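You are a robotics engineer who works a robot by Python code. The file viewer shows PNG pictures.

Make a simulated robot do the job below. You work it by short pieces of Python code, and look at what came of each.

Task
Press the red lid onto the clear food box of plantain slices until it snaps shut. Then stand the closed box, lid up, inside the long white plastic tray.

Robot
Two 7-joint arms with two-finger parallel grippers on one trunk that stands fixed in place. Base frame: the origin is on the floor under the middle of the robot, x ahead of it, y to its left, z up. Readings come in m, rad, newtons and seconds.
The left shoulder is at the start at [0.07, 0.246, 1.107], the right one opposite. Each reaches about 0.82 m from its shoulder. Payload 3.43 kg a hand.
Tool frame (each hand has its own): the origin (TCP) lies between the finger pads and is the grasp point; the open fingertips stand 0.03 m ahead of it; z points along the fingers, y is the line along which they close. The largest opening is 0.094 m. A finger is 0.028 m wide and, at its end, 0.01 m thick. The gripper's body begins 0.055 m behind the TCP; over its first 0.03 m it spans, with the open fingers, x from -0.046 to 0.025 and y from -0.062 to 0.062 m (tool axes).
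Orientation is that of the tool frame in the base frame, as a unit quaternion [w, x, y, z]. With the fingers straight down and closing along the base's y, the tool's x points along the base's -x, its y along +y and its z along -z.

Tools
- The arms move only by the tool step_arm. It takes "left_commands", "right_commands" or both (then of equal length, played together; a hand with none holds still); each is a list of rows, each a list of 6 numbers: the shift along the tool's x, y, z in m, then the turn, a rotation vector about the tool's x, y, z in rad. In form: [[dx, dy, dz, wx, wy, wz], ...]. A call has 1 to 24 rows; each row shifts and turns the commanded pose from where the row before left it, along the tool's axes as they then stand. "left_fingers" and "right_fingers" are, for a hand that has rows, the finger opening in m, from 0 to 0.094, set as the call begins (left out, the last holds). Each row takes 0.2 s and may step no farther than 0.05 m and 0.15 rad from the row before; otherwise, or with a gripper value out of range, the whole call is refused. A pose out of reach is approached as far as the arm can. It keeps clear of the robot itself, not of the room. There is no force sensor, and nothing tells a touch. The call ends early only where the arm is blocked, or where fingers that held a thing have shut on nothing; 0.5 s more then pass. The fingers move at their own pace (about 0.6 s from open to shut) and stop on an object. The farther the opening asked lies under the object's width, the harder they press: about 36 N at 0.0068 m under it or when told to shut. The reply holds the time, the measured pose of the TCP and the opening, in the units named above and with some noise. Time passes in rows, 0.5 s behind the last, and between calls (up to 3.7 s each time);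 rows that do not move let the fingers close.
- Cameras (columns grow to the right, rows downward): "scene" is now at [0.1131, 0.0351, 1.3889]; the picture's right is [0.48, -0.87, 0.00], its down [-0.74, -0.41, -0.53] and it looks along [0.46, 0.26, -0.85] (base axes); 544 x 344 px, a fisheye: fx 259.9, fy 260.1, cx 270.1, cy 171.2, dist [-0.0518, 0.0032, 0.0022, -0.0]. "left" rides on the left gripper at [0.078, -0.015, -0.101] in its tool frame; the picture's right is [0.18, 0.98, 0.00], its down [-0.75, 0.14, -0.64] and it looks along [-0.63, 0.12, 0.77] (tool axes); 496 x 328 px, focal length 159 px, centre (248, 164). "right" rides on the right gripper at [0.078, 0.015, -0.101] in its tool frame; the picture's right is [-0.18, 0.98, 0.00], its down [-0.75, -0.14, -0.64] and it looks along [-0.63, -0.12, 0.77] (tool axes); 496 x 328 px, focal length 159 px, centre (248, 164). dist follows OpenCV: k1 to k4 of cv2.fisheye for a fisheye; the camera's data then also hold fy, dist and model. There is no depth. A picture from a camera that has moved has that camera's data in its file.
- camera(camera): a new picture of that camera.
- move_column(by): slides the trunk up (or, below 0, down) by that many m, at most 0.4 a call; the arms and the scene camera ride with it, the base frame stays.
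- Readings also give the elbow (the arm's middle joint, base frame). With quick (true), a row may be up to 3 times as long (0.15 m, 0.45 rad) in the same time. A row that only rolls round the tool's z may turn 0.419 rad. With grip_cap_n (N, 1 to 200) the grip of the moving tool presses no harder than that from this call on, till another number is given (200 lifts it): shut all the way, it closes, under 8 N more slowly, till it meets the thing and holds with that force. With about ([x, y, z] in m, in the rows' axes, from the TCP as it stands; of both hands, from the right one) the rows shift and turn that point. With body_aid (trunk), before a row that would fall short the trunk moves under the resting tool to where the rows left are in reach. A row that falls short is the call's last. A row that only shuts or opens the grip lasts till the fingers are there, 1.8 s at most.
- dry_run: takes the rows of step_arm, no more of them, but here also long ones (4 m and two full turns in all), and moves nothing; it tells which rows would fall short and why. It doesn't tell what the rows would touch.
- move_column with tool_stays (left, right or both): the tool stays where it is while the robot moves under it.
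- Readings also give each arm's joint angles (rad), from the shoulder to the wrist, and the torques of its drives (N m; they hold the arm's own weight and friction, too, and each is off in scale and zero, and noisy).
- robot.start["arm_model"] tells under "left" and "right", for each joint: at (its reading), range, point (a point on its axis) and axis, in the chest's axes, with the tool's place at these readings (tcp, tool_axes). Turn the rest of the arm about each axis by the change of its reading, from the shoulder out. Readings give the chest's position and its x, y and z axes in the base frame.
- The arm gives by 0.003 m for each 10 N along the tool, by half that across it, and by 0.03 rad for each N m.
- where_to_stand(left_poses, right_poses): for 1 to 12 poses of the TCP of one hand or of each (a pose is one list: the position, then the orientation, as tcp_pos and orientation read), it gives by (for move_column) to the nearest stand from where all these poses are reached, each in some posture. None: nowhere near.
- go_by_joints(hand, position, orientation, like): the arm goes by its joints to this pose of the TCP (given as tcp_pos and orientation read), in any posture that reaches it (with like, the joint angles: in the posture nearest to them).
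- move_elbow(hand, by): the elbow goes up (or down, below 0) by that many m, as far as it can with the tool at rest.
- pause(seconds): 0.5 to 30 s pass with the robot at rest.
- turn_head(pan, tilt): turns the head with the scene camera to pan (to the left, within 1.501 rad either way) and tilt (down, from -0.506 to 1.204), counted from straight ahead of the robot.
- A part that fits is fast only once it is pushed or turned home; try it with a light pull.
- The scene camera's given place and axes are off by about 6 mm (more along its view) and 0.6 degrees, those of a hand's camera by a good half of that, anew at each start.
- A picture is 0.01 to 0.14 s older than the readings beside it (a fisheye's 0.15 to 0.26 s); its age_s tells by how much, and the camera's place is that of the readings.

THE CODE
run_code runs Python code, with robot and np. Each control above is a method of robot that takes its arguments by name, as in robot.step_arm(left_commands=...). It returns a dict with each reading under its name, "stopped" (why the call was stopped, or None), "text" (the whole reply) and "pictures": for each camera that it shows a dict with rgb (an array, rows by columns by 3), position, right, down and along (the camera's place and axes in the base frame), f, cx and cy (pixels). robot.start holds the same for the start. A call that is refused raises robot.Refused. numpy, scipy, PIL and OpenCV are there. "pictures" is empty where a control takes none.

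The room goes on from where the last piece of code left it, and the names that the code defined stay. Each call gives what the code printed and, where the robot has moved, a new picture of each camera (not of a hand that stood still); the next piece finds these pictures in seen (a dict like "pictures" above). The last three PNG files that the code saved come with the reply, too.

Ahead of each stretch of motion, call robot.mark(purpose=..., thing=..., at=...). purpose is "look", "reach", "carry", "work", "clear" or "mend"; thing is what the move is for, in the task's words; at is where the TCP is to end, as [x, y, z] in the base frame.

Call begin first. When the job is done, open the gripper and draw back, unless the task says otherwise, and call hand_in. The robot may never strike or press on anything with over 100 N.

Request:
begin()

```text
The code runs in /workdir/runs/start0.
time: 0.0
left_tcp_pos: [0.3686, 0.4566, 1.231]
left_orientation: [0.0, -0.001, 1.0, 0.0]
left_width: 0.0938
left_joint angles: [2.96, -0.197, -0.862, 1.585, 0.89, -1.93, -0.218]
left_joint torques: [7.41, -2.12, -2.31, -5.83, 0.04, -0.08, 0.01]
left_elbow: [0.1377, 0.2126, 1.3871]
right_tcp_pos: [0.4191, 0.07, 1.1852]
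right_orientation: [0.001, 0.001, 1.0, 0.001]
right_width: 0.0941
right_joint angles: [2.485, 0.007, 1.23, 1.255, 1.868, 1.991, -2.69]
right_joint torques: [10.46, 4.79, 7.18, -7.14, 0.04, -0.13, -0.03]
right_elbow: [0.254, -0.2189, 1.3326]
trunk travel left (down, up): [-0.687, 0.153]
chest position: [-0.0009, -0.0001, 1.1078]
chest axes: [[1.0, 0.0004, -0.0001], [-0.0004, 1.0, -0.0001], [0.0001, 0.0001, 1.0]]
head pan, tilt: [0.504, 1.012]
at 0 s; pictures: scene, right, left
```

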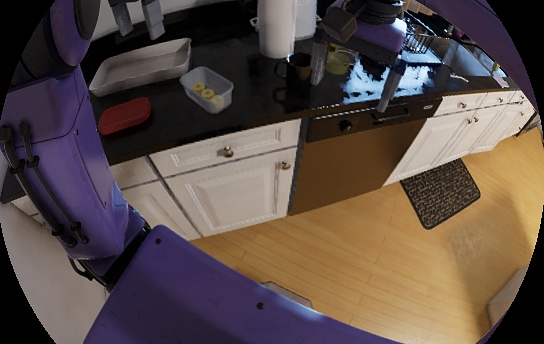

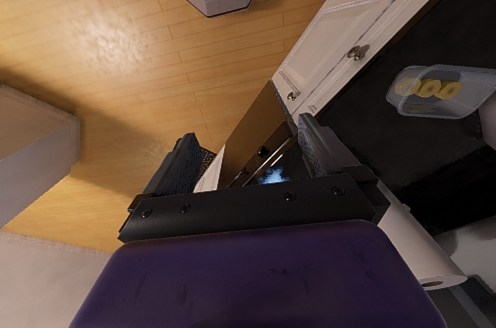

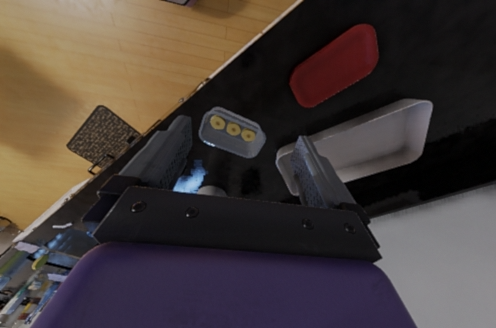

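```python
import numpy as np, cv2
from PIL import Image
S=robot.start
print(S.keys())
for k,p in S['pictures'].items():
    print(k,{a:(b if a!='rgb' else b.shape) for a,b in p.items()})
print(S['arm_model'])
def up(p,name,box=None,s=3):
    im=Image.fromarray(p['rgb'])
    if box: im=im.crop(box)
    im=im.resize((im.width*s,im.height*s),Image.BICUBIC); im.save(name)
up(S['pictures']['scene'],'a.png',(70,0,290,180),6)
up(S['pictures']['left'],'b.png',(180,0,450,210),5)
up(S['pictures']['right'],'c.png',(330,0,496,170),6)
```

```text
dict_keys(['stopped', 'text', 'time', 'left_tcp_pos', 'left_orientation', 'left_width', 'left_joint angles', 'left_joint torques', 'left_elbow', 'right_tcp_pos', 'right_orientation', 'right_width', 'right_joint angles', 'right_joint torques', 'right_elbow', 'trunk travel left (down, up)', 'chest position', 'chest axes', 'head pan, tilt', 'pictures', 'arm_model'])
scene {'position': array([0.1131, 0.0351, 1.3889]), 'right': array([ 4.844e-01, -8.749e-01,  1.000e-04]), 'down': array([-0.7423, -0.411 , -0.5292]), 'along': array([ 0.463 ,  0.2562, -0.8485]), 'f': 259.9, 'cx': 270.1, 'cy': 171.2, 'fy': 260.1, 'dist': array([-0.0518,  0.0032,  0.0022, -0.    ]), 'model': 'fisheye', 'age_s': 0.216, 'rgb': (344, 544, 3)}
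right {'position': array([0.3397, 0.085 , 1.2852]), 'right': array([0.1844, 0.9829, 0.0017]), 'down': array([ 0.7532, -0.1425,  0.6422]), 'along': array([ 0.6314, -0.1171, -0.7665]), 'f': 159.3, 'cx': 248.0, 'cy': 164.0, 'age_s': 0.118, 'rgb': (328, 496, 3)}
left {'position': array([0.2913, 0.4424, 1.3326]), 'right': array([-1.861e-01,  9.826e-01,  3.000e-04]), 'down': array([0.7526, 0.1424, 0.6429]), 'along': array([ 0.6316,  0.1199, -0.766 ]), 'f': 159.3, 'cx': 248.0, 'cy': 164.0, 'age_s': 0.128, 'rgb': (328, 496, 3)}
{'left': {'at': [2.96008, -0.19635, -0.86237, 1.58546, 0.89082, -1.93051, -0.21852], 'range': [[-1.15192, 2.96706], [-0.40143, 2.56563], [-2.56563, 2.56563], [0.03491, 2.51327], [-2.86234, 2.86234], [-2.86234, 2.86234], [-3.00197, 3.00197]], 'point': [[0.0699, 0.1769, 0.0001], [0.0699, 0.2461, 0.0001], [0.0852, 0.2292, 0.0839], [0.1409, 0.2117, 0.2803], [0.2175, 0.2862, 0.3104], [0.3685, 0.4562, 0.3137], [0.3685, 0.4563, 0.2587]], 'axis': [[0.0, -1.0, -0.0001], [-0.9836, 0.0, 0.1804], [-0.177, 0.1953, -0.9646], [-0.724, 0.6381, 0.262], [-0.664, -0.7476, -0.0143], [0.1878, -0.8454, 0.5], [-0.0004, -0.0003, 1.0]], 'slides': [False, False, False, False, False, False, False], 'tcp': [0.3686, 0.4563, 0.1237], 'tool_axes': [[-1.0, -0.0003, -0.0004], [-0.0004, 1.0, 0.0003], [0.0004, 0.0003, -1.0]]}, 'right': {'at': [2.48622, 0.00785, 1.23081, 1.25542, 1.86803, 1.99177, -2.68973], 'range': [[-1.15192, 2.96706], [-0.40143, 2.56563], [-2.56563, 2.56563], [0.03491, 2.51327], [-2.86234, 2.86234], [-2.86234, 2.86234], [-3.00197, 3.00197]], 'point': [[0.0699, -0.1772, 0.0001], [0.0699, -0.2464, 0.0], [0.1228, -0.2471, 0.0689], [0.2543, -0.2208, 0.2237], [0.3166, -0.134, 0.2542], [0.4177, 0.0693, 0.2675], [0.4178, 0.0694, 0.2125]], 'axis': [[0.0, -1.0, -0.0001], [0.7928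, 0.0001, -0.6094], [0.6094, -0.0079, 0.7928], [-0.7459, 0.3333, 0.5767], [0.4446, 0.8938, 0.0584], [-0.3774, 0.78, -0.4992], [0.0013, 0.0018, -1.0]], 'slides': [False, False, False, False, False, False, False], 'tcp': [0.418, 0.0696, 0.0775], 'tool_axes': [[-1.0, 0.0, -0.0013], [0.0, 1.0, 0.0018], [0.0013, 0.0018, -1.0]]}}
at 0 s; pictures: a.png, b.png, c.png
```

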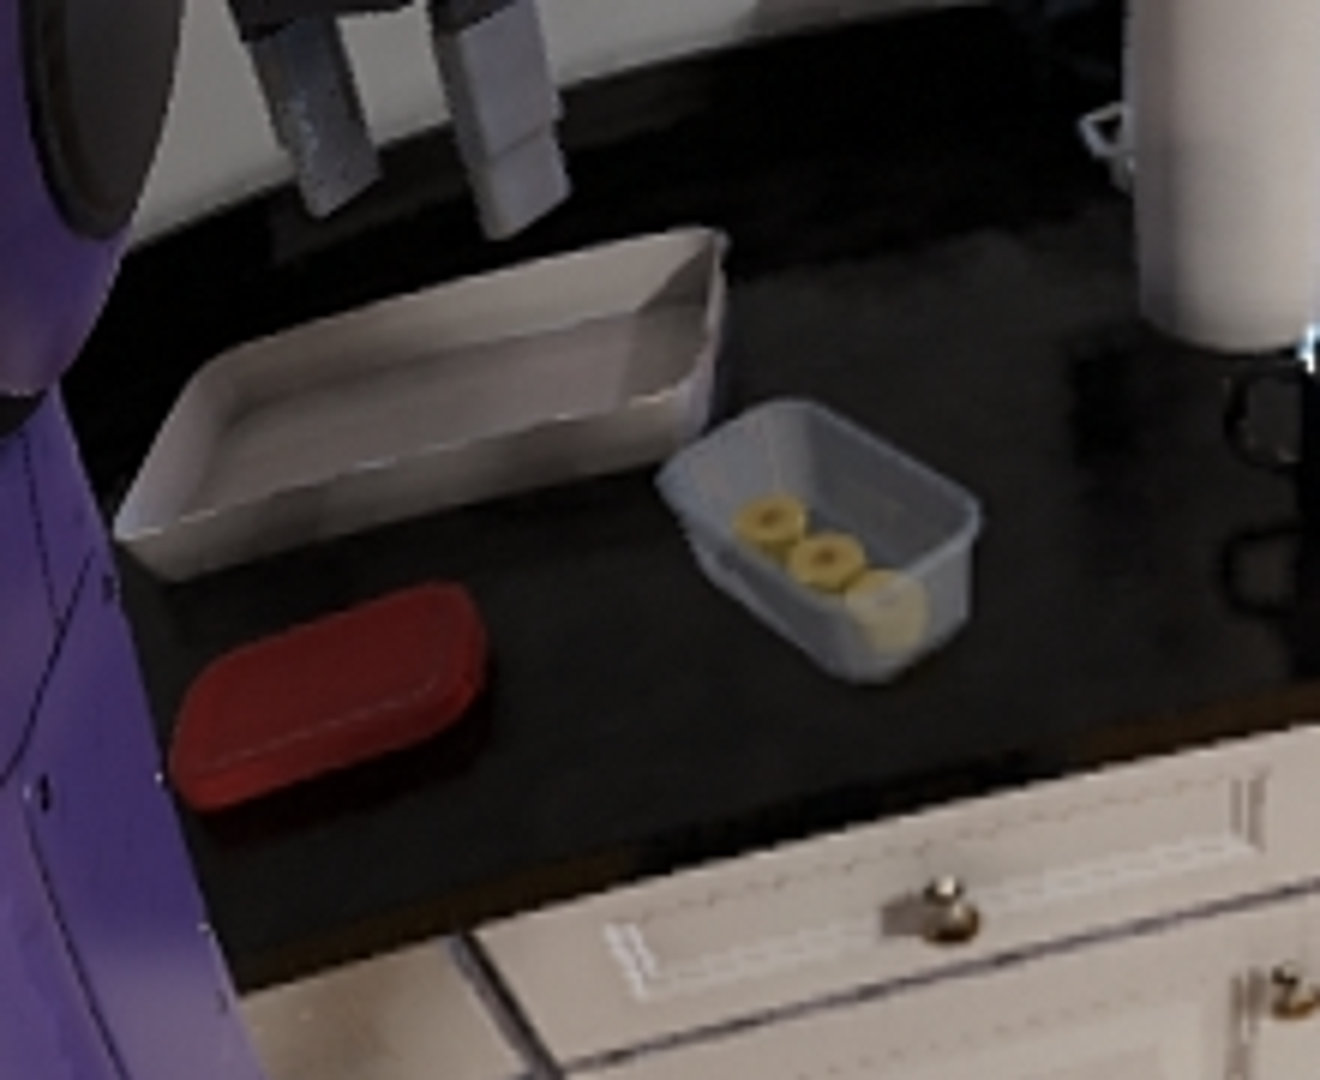

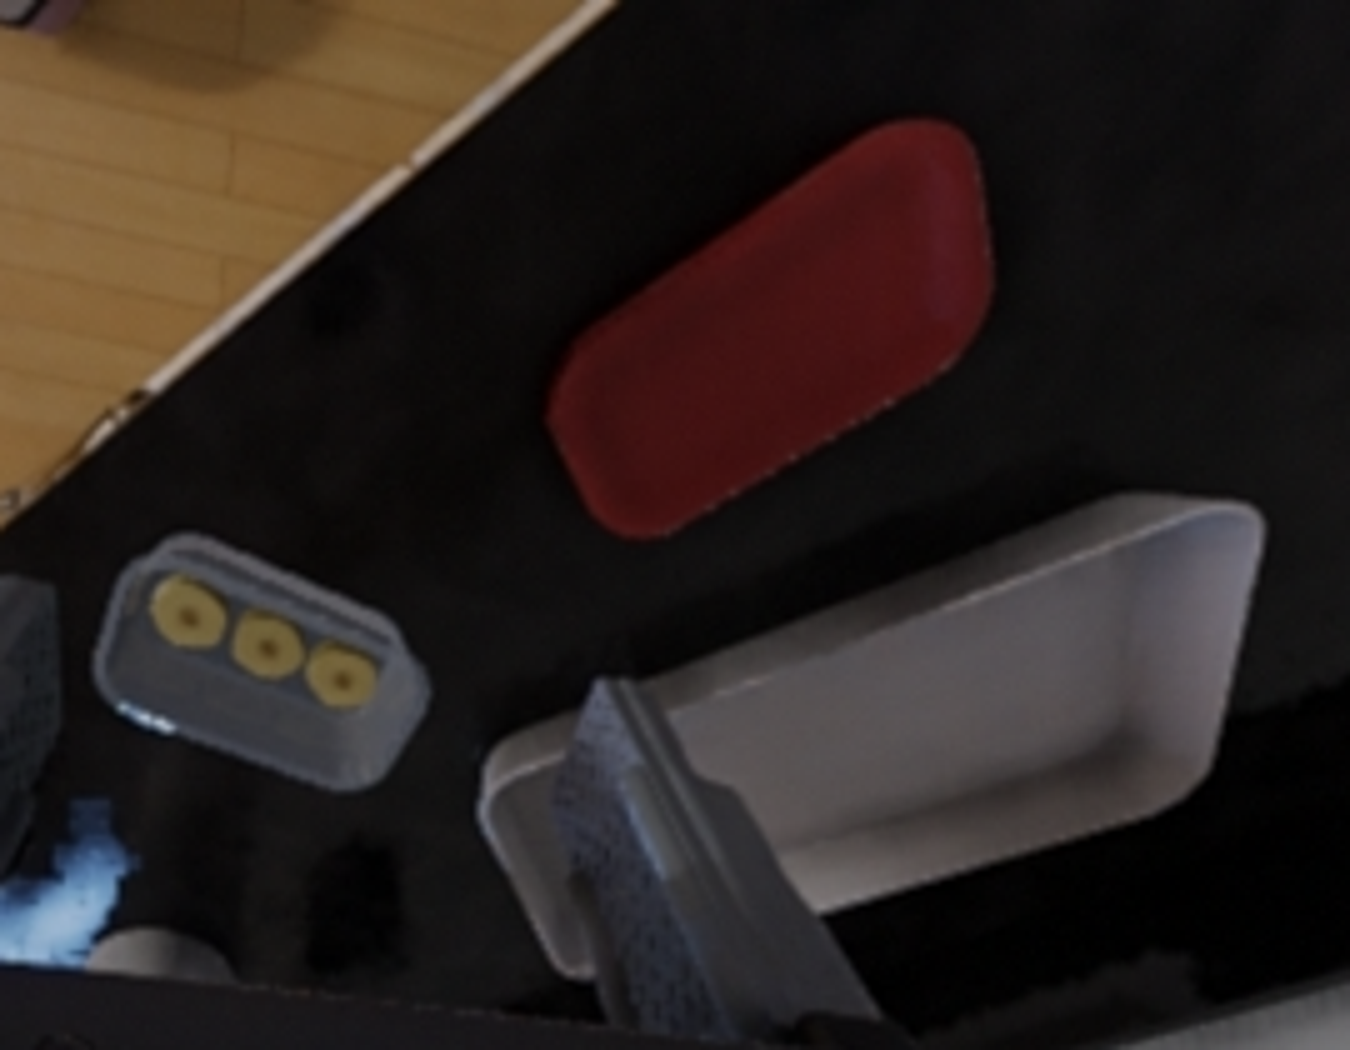

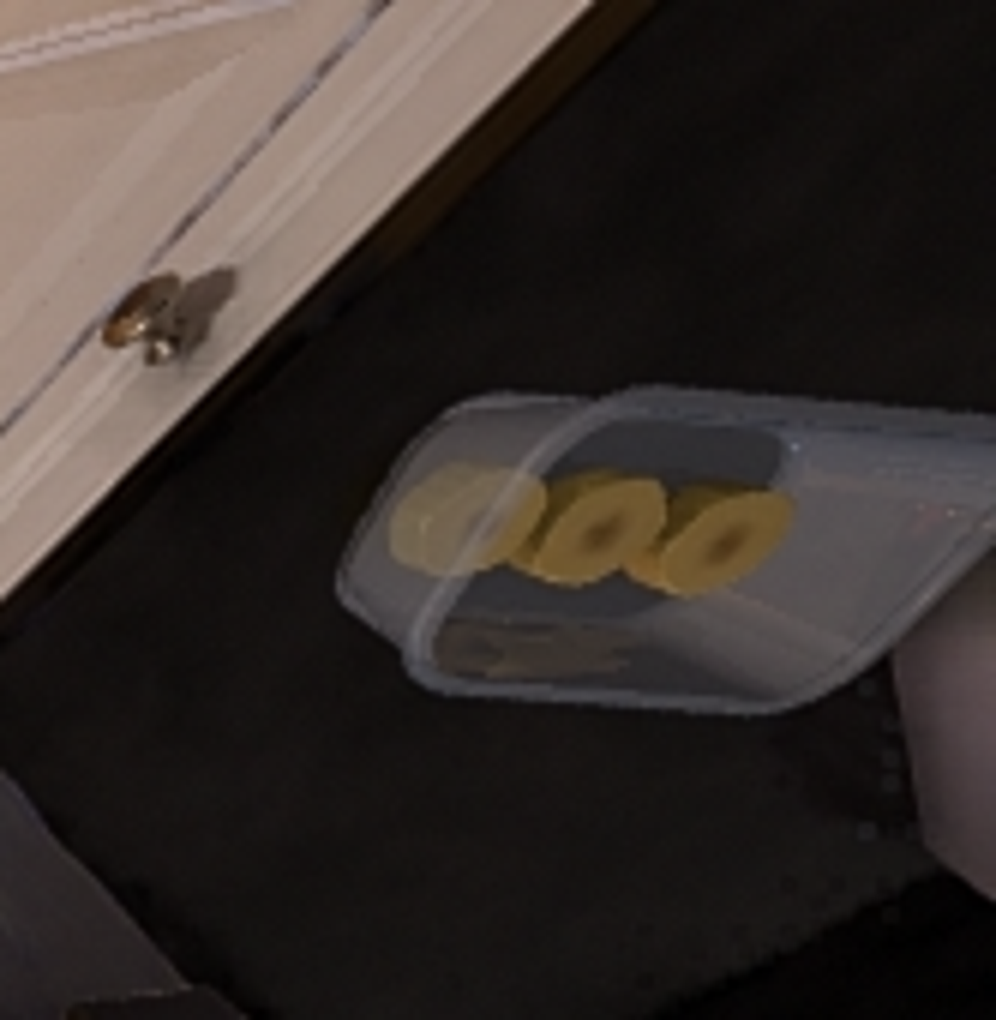

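```python
from scipy.spatial.transform import Rotation as Rot
from scipy.optimize import least_squares
def Rcam(p): return np.array([p['right'],p['down'],p['along']],float)
def proj(p,X):
    X=np.atleast_2d(X); c=(X-p['position'])@Rcam(p).T
    if p.get('model')=='fisheye':
        r=np.hypot(c[:,0],c[:,1]); th=np.arctan2(r,c[:,2]); k=p['dist']
        td=th*(1+k[0]*th**2+k[1]*th**4+k[2]*th**6+k[3]*th**8)
        s=td/np.maximum(r,1e-9)
        return np.c_[p['f']*c[:,0]*s+p['cx'],p['fy']*c[:,1]*s+p['cy']]
    return np.c_[p['f']*c[:,0]/c[:,2]+p['cx'],p['f']*c[:,1]/c[:,2]+p['cy']]
def ray(p,uv):
    uv=np.atleast_2d(np.array(uv,float))
    x=(uv[:,0]-p['cx'])/p['f']; y=(uv[:,1]-p['cy'])/p.get('fy',p['f'])
    if p.get('model')=='fisheye':
        td=np.hypot(x,y); th=td.copy(); k=p['dist']
        for i in range(20): th=td/(1+k[0]*th**2+k[1]*th**4+k[2]*th**6+k[3]*th**8)
        s=np.sin(th)/np.maximum(td,1e-9); c=np.c_[x*s,y*s,np.cos(th)]
    else:
        c=np.c_[x,y,np.ones(len(x))]
    d=c@Rcam(p); return d/np.linalg.norm(d,axis=1)[:,None]
def onz(p,uv,z):
    d=ray(p,uv); t=(z-p['position'][2])/d[:,2]; return p['position']+d*t[:,None]
def tri(obs):
    A=np.zeros((3,3));b=np.zeros(3)
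    for p,uv in obs:
        d=ray(p,uv)[0]; M=np.eye(3)-np.outer(d,d); A+=M;b+=M@p['position']
    X=np.linalg.solve(A,b)
    return X,[np.round(proj(p,X)[0]-uv,1) for p,uv in obs]
def avg(cam,n=6):
    ps=[robot.camera(camera=cam)['pictures'][cam] for i in range(n)]
    q=dict(ps[0]); q['f32']=np.mean([a['rgb'].astype(np.float32) for a in ps],0); q['rgb']=np.round(q['f32']).astype(np.uint8)
    for k in ['position','right','down','along']: q[k]=np.mean([a[k] for a in ps],0)
    return q
P0={c:avg(c) for c in ['scene','left','right']}
for c in P0: print({a:b for a,b in P0[c].items() if a in('position','along')})
def px(x,y,ox,oy,s): return np.array([(x+.5)/s-.5+ox,(y+.5)/s-.5+oy])
sc=lambda x,y:(P0['scene'],px(x,y,70,0,6)); lf=lambda x,y:(P0['left'],px(x,y,180,0,5)); rt=lambda x,y:(P0['right'],px(x,y,330,0,6))
np.set_printoptions(precision=4,suppress=True)
print(tri([sc(770,517),lf(342,680),rt(724,543)]))
print(tri([sc(827,557),lf(267,649),rt(602,533)]))
print(tri([sc(885,600),lf(189,617)]))
def ortho(p,z,x0,x1,y0,y1,res=0.0005,gam=0.6):
    xs=np.arange(x1,x0,-res); ys=np.arange(y1,y0,-res)
    X,Y=np.meshgrid(xs,ys,indexing='ij')
    uv=proj(p,np.c_[X.ravel(),Y.ravel(),np.full(X.size,z)]).astype(np.float32)
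    src=p.get('f32',p['rgb'].astype(np.float32))
    im=cv2.remap(src,uv[:,0].reshape(X.shape),uv[:,1].reshape(X.shape),cv2.INTER_CUBIC)
    im=(255*np.clip(im/255,0,1)**gam).astype(np.uint8)
    return im
def upg(p,name,box,s,gam=0.6,lines=()):
    src=p.get('f32',p['rgb'].astype(np.float32))
    im=src[box[1]:box[3],box[0]:box[2]]
    im=cv2.resize(im,None,fx=s,fy=s,interpolation=cv2.INTER_CUBIC)
    im=np.ascontiguousarray((255*np.clip(im/255,0,1)**gam).astype(np.uint8))
    cols=[(0,255,0),(0,255,255),(255,255,0),(255,0,255),(255,128,0),(255,255,255)]
    for i,L in enumerate(lines):
        uv=(proj(p,L)-np.array(box[:2])+.5)*s-.5
        cv2.polylines(im,[np.round(uv*16).astype(np.int32)],True,cols[i%6],1,cv2.LINE_AA,4)
    if name: Image.fromarray(im).save(name)
    return im
upg(P0['scene'],'a.png',(80,25,250,150),8)
upg(P0['left'],'b.png',(190,10,445,205),6)
upg(P0['right'],'c.png',(370,50,496,140),9);
```

```text
{'position': array([0.1131, 0.0351, 1.3889]), 'along': array([ 0.463 ,  0.2562, -0.8485])}
{'position': array([0.2913, 0.4424, 1.3326]), 'along': array([ 0.6316,  0.1199, -0.766 ])}
{'position': array([0.3397, 0.085 , 1.2852]), 'along': array([ 0.6314, -0.1171, -0.7665])}
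(array([0.5123, 0.4858, 0.9349]), [array([1.4, 0.4]), array([ 0.5, -1.1]), array([2.7, 0.6])])
(array([0.5009, 0.4416, 0.9346]), [array([1.3, 0.2]), array([ 0.5, -1.2]), array([2. , 0.7])])
(array([0.4881, 0.3989, 0.9387]), [array([ 0.8, -0.9]), array([ 0.5, -1.1])])
at 0 s; pictures: a.png, b.png, c.png
```

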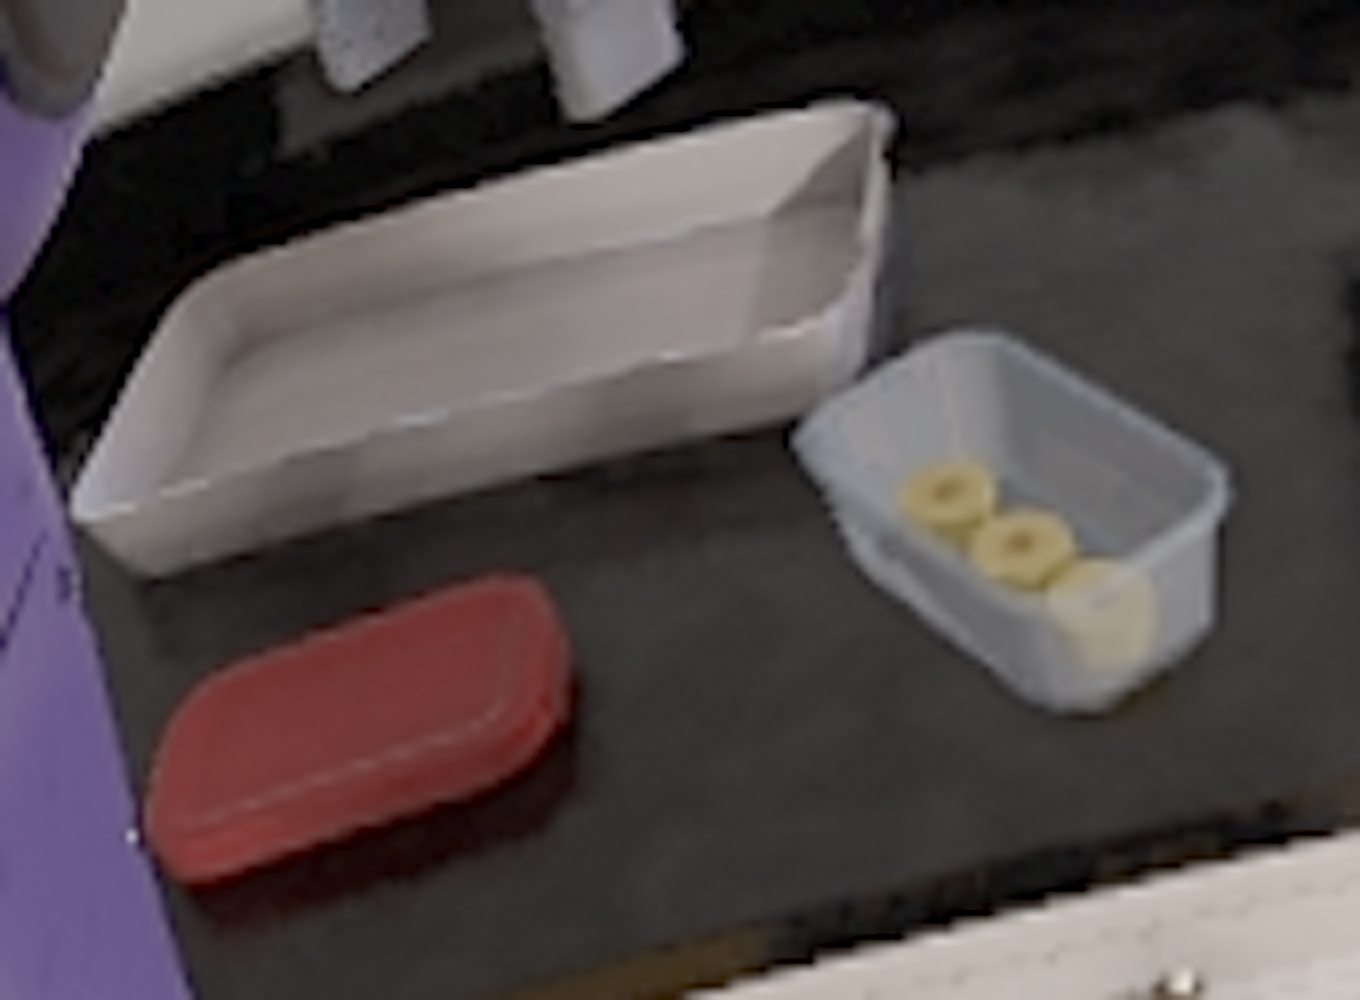

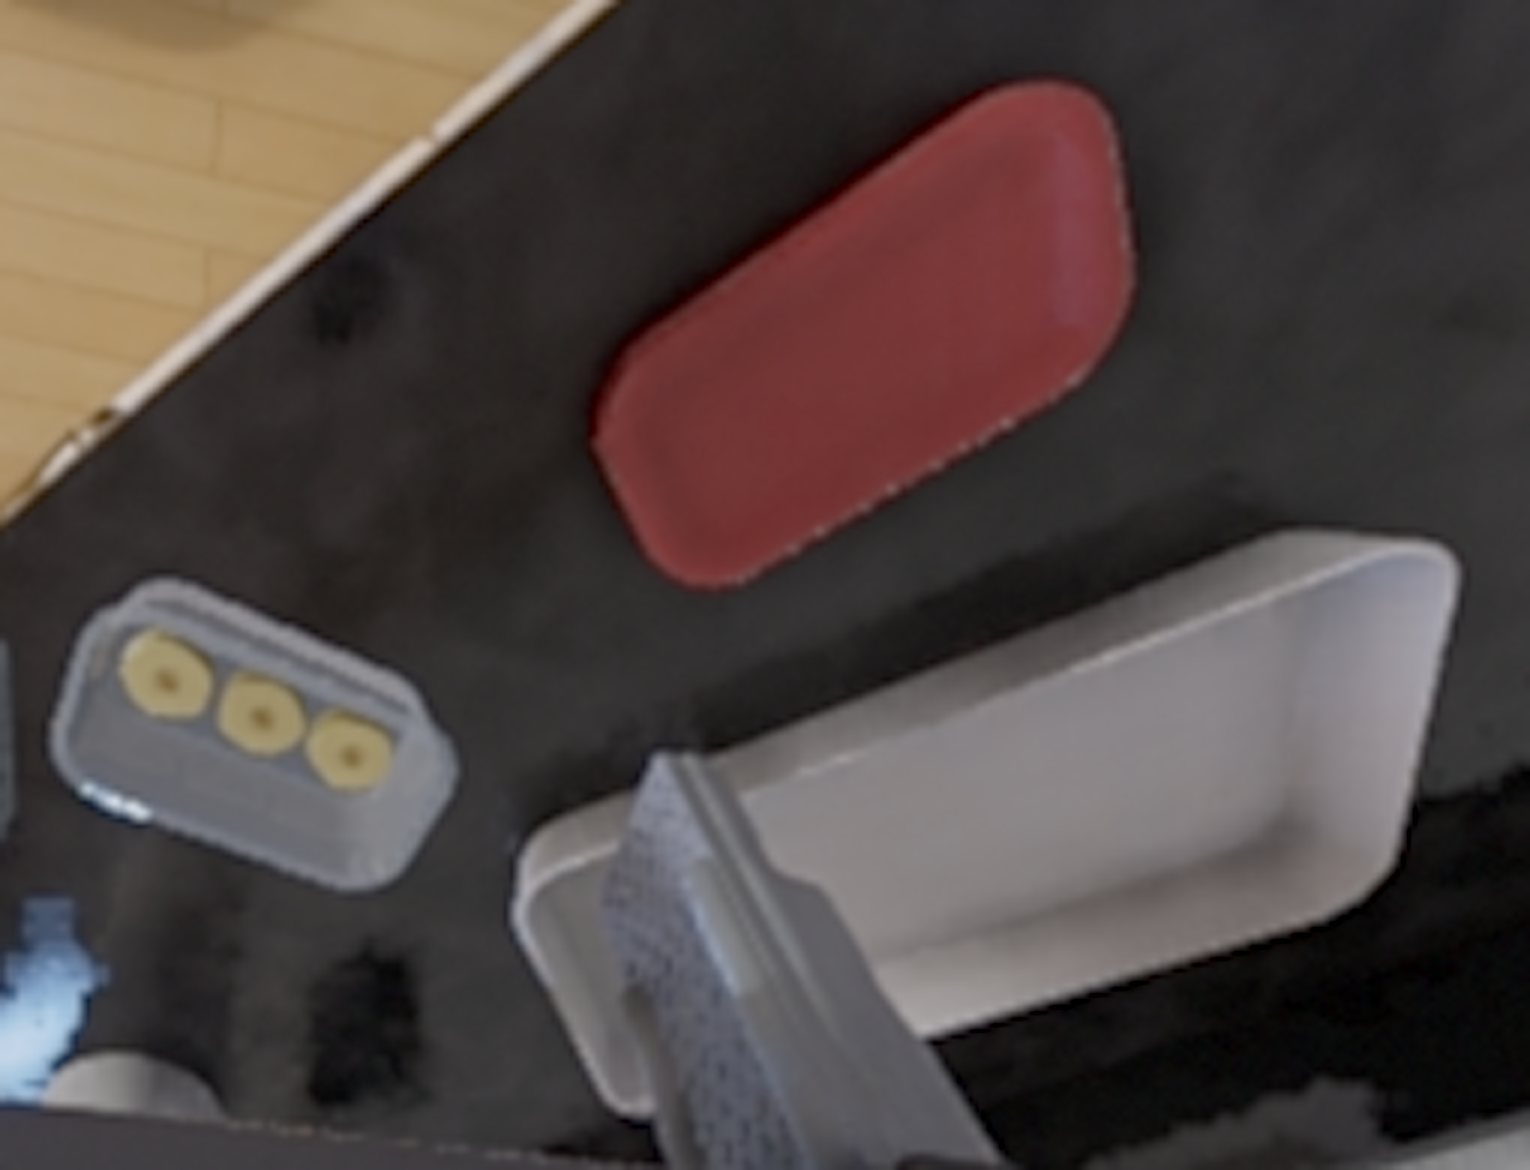

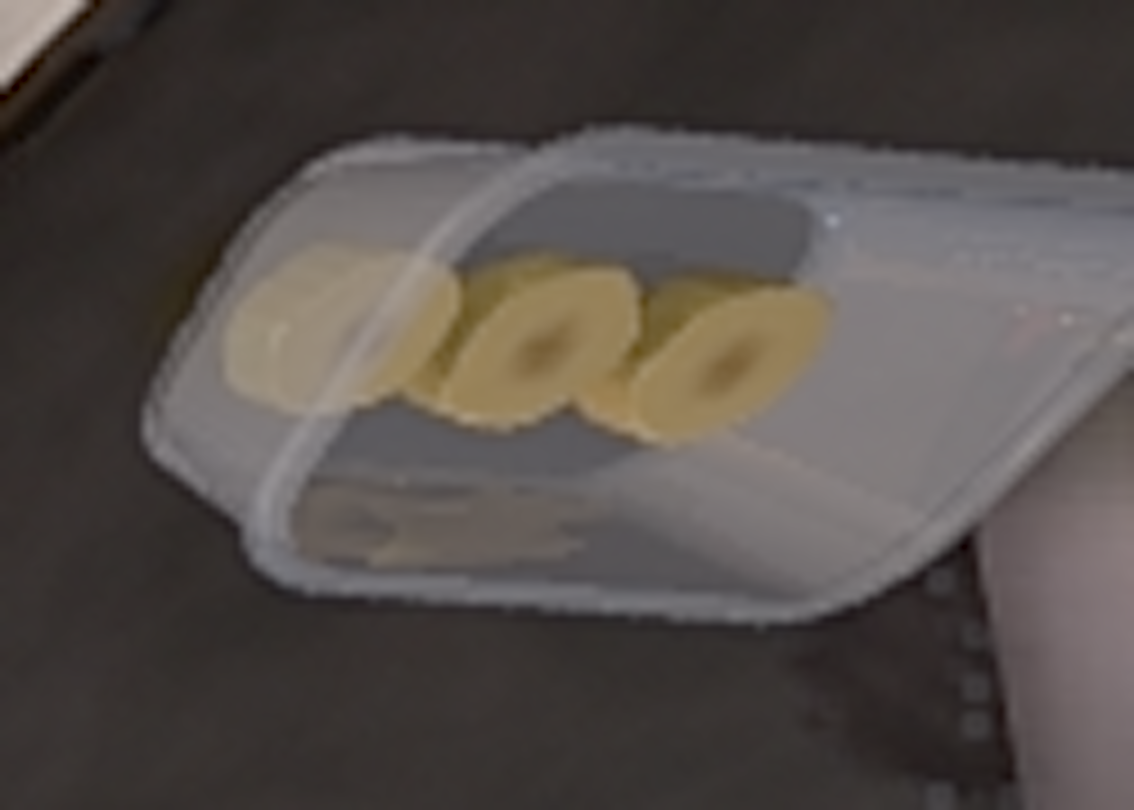

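```python
def grid(im,x0,x1,y0,y1,res,step=0.05):
    im=im.copy()
    for x in np.arange(np.ceil(x0/step)*step,x1,step):
        r=int((x1-x)/res); cv2.line(im,(0,r),(im.shape[1],r),(0,140,0),1); cv2.putText(im,'%.2f'%x,(0,r-2),0,0.45,(0,255,0))
    for y in np.arange(np.ceil(y0/step)*step,y1,step):
        c=int((y1-y)/res); cv2.line(im,(c,0),(c,im.shape[0]),(0,140,0),1); cv2.putText(im,'%.2f'%y,(c+2,12),0,0.45,(0,255,0))
    return im
B=(0.1,0.85,0.1,1.1)
for n,c,z in [('a.png','scene',0.925),('b.png','left',0.925),('c.png','left',0.975)]:
    Image.fromarray(grid(ortho(P0[c],z,*B,res=0.0008),*B,0.0008)).save(n)
```

```text
at 0 s; pictures: a.png, b.png, c.png
```

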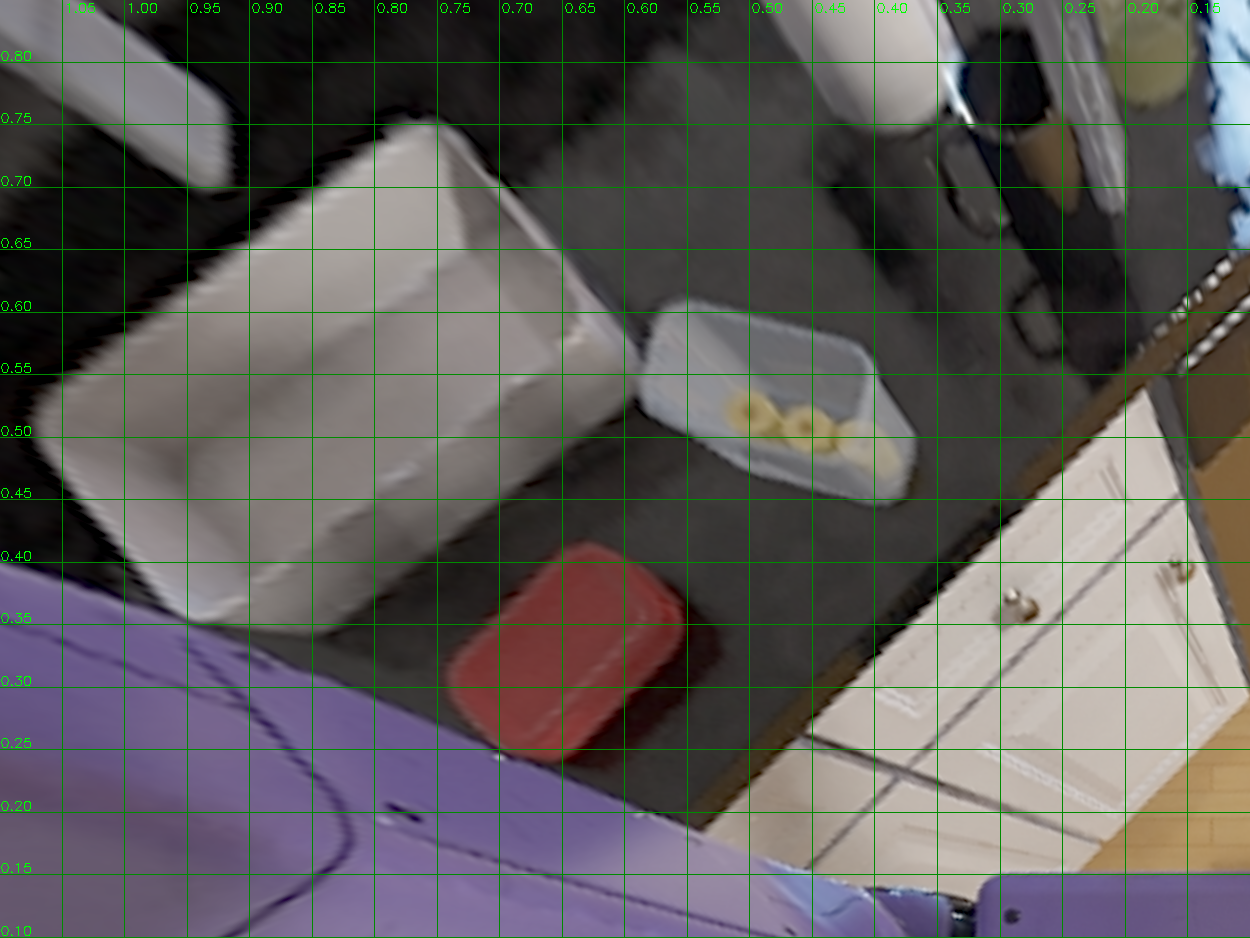

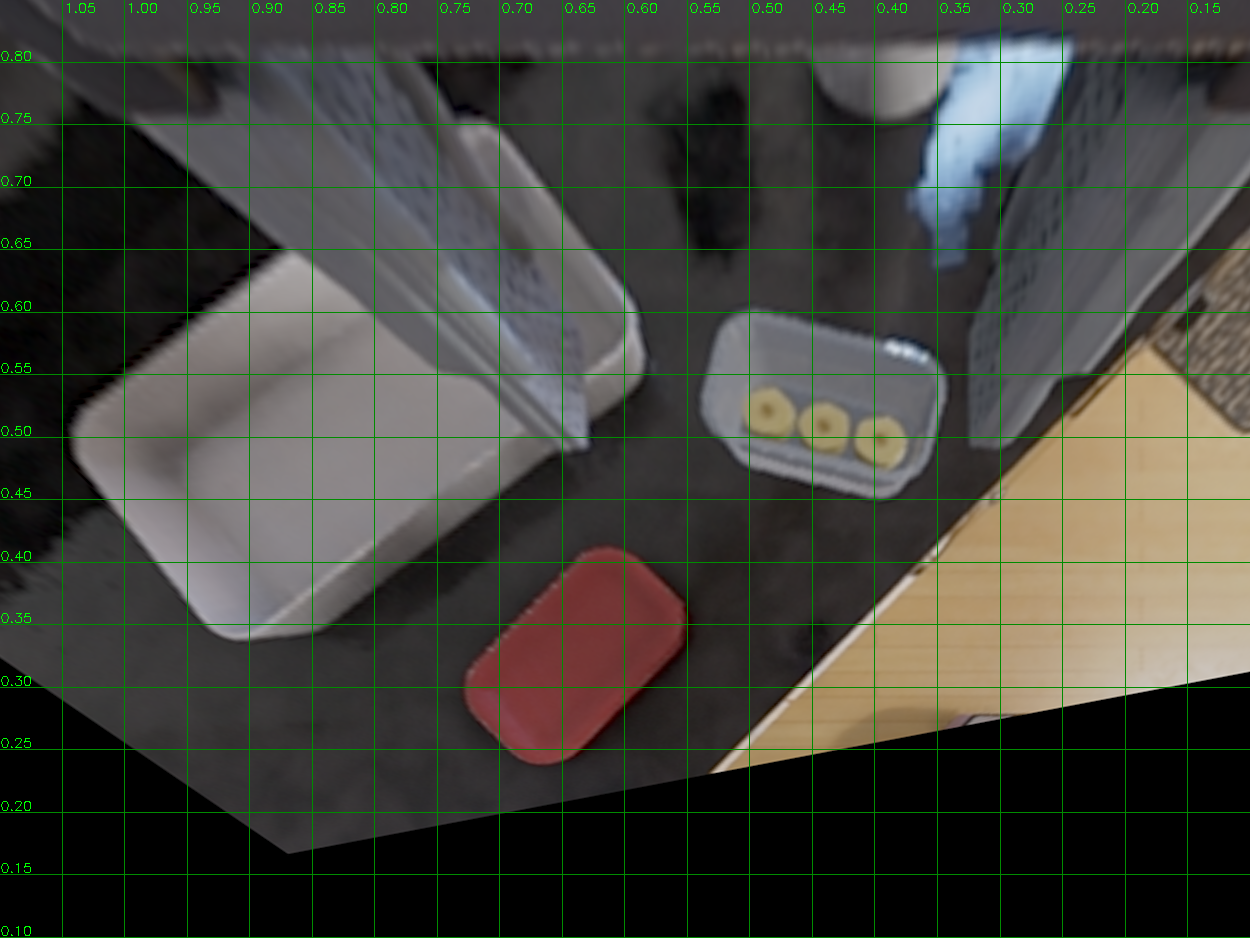

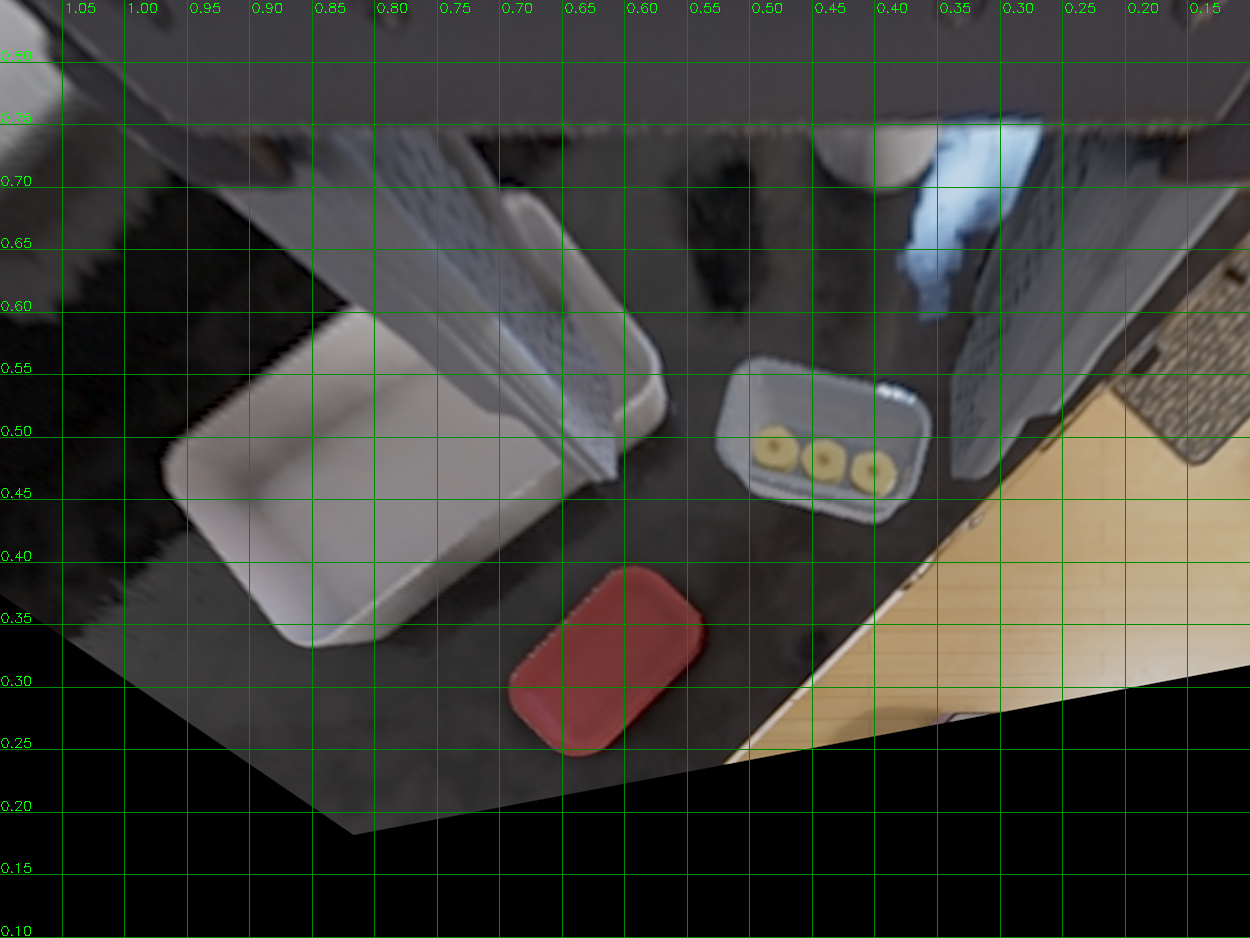

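```python
P0={c:avg(c,16) for c in ['scene','left','right']}
def stretch(p,box,s,lo,hi,ch=None):
    im=p['f32'][box[1]:box[3],box[0]:box[2]]
    if ch is not None: im=im[...,ch]
    im=cv2.resize(im,None,fx=s,fy=s,interpolation=cv2.INTER_CUBIC)
    return (255*np.clip((im-lo)/(hi-lo),0,1)).astype(np.uint8)
Image.fromarray(stretch(P0['left'],(280,15,390,115),11,45,85,0)).save('a.png')
Image.fromarray(stretch(P0['scene'],(92,90,160,146),18,0,110)).save('b.png')
Image.fromarray(stretch(P0['left'],(192,98,274,166),15,20,130)).save('c.png')
```

```text
at 0 s; pictures: a.png, b.png, c.png
```

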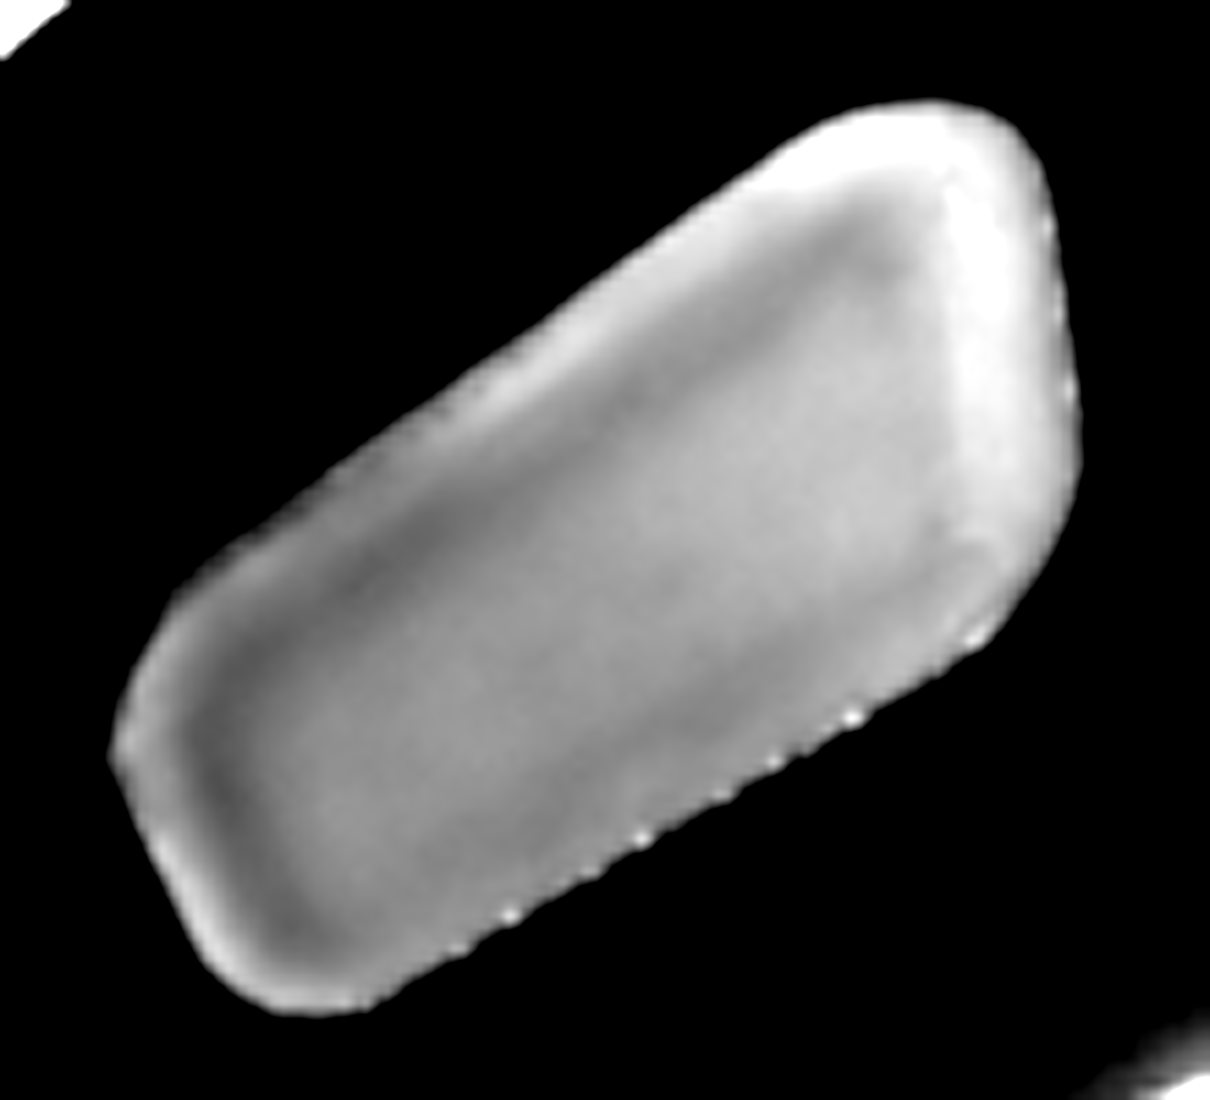

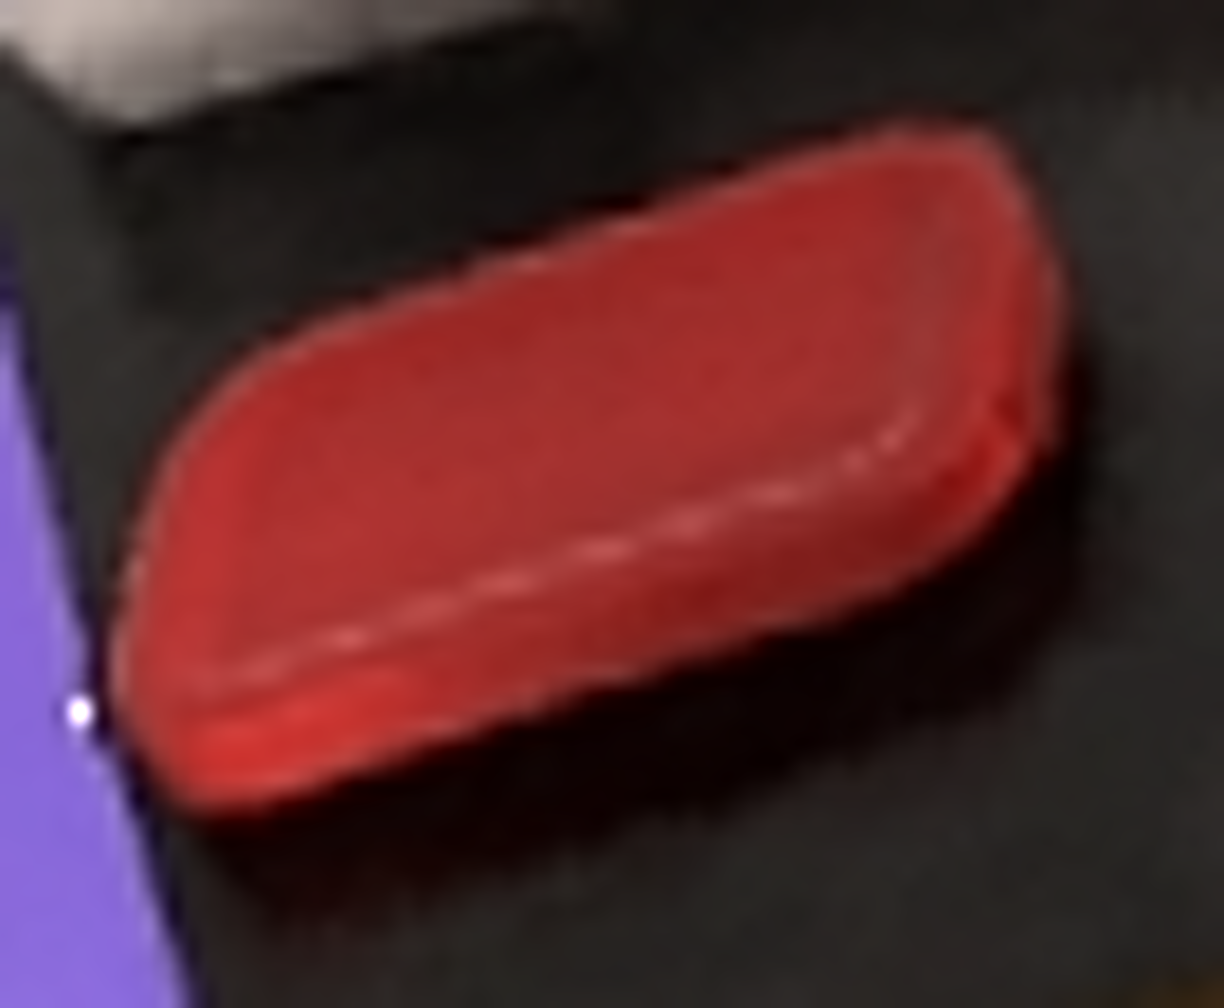

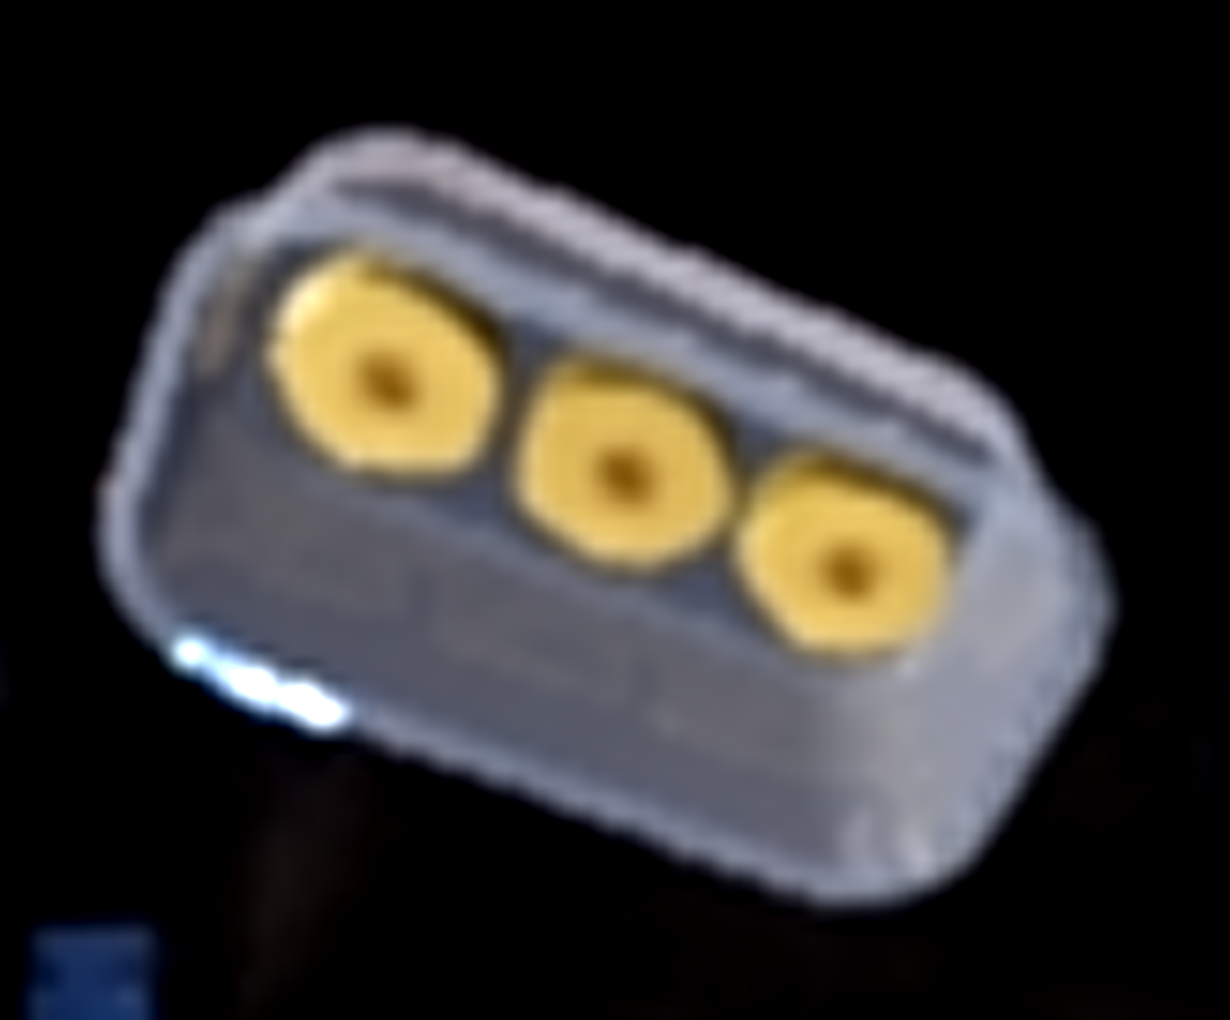

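```python
from scipy import ndimage as ndi
from scipy.spatial import ConvexHull
def contour(feat,box,thr,seed,s=8):
    im=cv2.resize(feat[box[1]:box[3],box[0]:box[2]].astype(np.float32),None,fx=s,fy=s,interpolation=cv2.INTER_LINEAR)
    m=im>thr; lab,n=ndi.label(m); l=lab[int((seed[1]-box[1])*s),int((seed[0]-box[0])*s)]
    assert l>0
    m=ndi.binary_fill_holes(lab==l).astype(np.uint8)
    c=max(cv2.findContours(m,cv2.RETR_EXTERNAL,cv2.CHAIN_APPROX_NONE)[0],key=len)[:,0].astype(float)
    ok=(c[:,0]>s)&(c[:,1]>s)&(c[:,0]<m.shape[1]-s-1)&(c[:,1]<m.shape[0]-s-1)
    c=c[ok][::s*2]
    return (c+.5)/s-.5+np.array(box[:2])
def rr(cx,cy,a,L,W,r,z,n=8):
    pts=[]
    for k,(sx,sy) in enumerate([(1,1),(-1,1),(-1,-1),(1,-1)]):
        t=np.linspace(0,np.pi/2,n)+k*np.pi/2
        pts.append(np.c_[sx*(L/2-r)+r*np.cos(t),sy*(W/2-r)+r*np.sin(t)])
    p=np.vstack(pts); c,s=np.cos(a),np.sin(a)
    return np.c_[cx+c*p[:,0]-s*p[:,1],cy+s*p[:,0]+c*p[:,1],np.full(len(p),z)]
def sdhull(uv,pts):
    h=ConvexHull(uv); return (pts@h.equations[:,:2].T+h.equations[:,2]).max(1)
def und(p,uv):  # pixel -> virtual pinhole looking at mean dir
    return ray(p,uv)
def silres(p,X,uv):
    d=ray(p,uv); m=d.mean(0); m/=np.linalg.norm(m)
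    if p.get('model')!='fisheye': return sdhull(proj(p,X),uv)
    e1=np.cross(m,[0,0,1.]); e1/=np.linalg.norm(e1); e2=np.cross(m,e1)
    f=lambda v:np.c_[v@e1/(v@m),v@e2/(v@m)]*p['f']
    return sdhull(f(X-p['position']),f(d))
def corr(p,c):
    q=dict(p); R=Rcam(p); q['position']=p['position']+c[:3]@R
    R2=Rot.from_rotvec(c[3:6]).as_matrix().T@R
    q['right'],q['down'],q['along']=R2; return q
gray=lambda p:p['f32'].mean(2); red=lambda p:p['f32'][...,0]
print(P0['scene']['f32'][115,125],P0['scene']['f32'][95,125],P0['left']['f32'][65,335],P0['left']['f32'][30,300],P0['left']['f32'][148,235],P0['right']['f32'][100,400],P0['scene']['f32'][82,215])
C={}
C['lid','scene']=contour(red(P0['scene'])-P0['scene']['f32'][...,2]*0.7,(94,90,160,146),32,(125,115))
C['lid','left']=contour(red(P0['left']),(280,15,390,115),46,(335,65))
c=contour(gray(P0['scene']),(178,60,240,120),52,(210,90)); C['box','scene']=c[~((c[:,0]<193)&(c[:,1]<80))]
C['box','left']=contour(gray(P0['left']),(195,100,272,163),48,(235,140))
c=contour(gray(P0['right']),(380,58,496,125),42,(440,90)); C['box','right']=c[~((c[:,0]>474)&(c[:,1]>85))]
c=contour(gray(P0['scene']),(87,36,195,100),55,(140,65)); C['tray','scene']=c[~((c[:,0]>176)&(c[:,1]>68))&(c[:,0]>91)&~((c[:,0]>146)&(c[:,0]<166)&(c[:,1]<45))]
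c=contour(gray(P0['left']),(272,90,440,198),42,(380,140)); C['tray','left']=c[((c[:,0]>348)|(c[:,0]<292)|((c[:,1]<140)&(c[:,0]>312)))&(c[:,1]<190)]
ims=[]
for cam,box,s,n in [('scene',(80,25,250,150),8,'a.png'),('left',(190,10,445,205),5,'b.png'),('right',(370,50,496,140),8,'c.png')]:
    im=upg(P0[cam],None,box,s)
    for k in C:
        if k[1]==cam:
            for u in C[k]: cv2.circle(im,tuple(np.round((u-box[:2]+.5)*s-.5).astype(int).tolist()),2,(0,255,0),-1)
    Image.fromarray(im).save(n)
```

```text
[69.9375 21.25   20.25  ] [7.5    6.125  5.5625] [70.5    19.25   19.1875] [11.125   9.6875  9.    ] [59.125  59.875  66.1875] [84.25   79.5    81.6875] [64.9375 63.625  64.4375]
at 0 s; pictures: a.png, b.png, c.png
```

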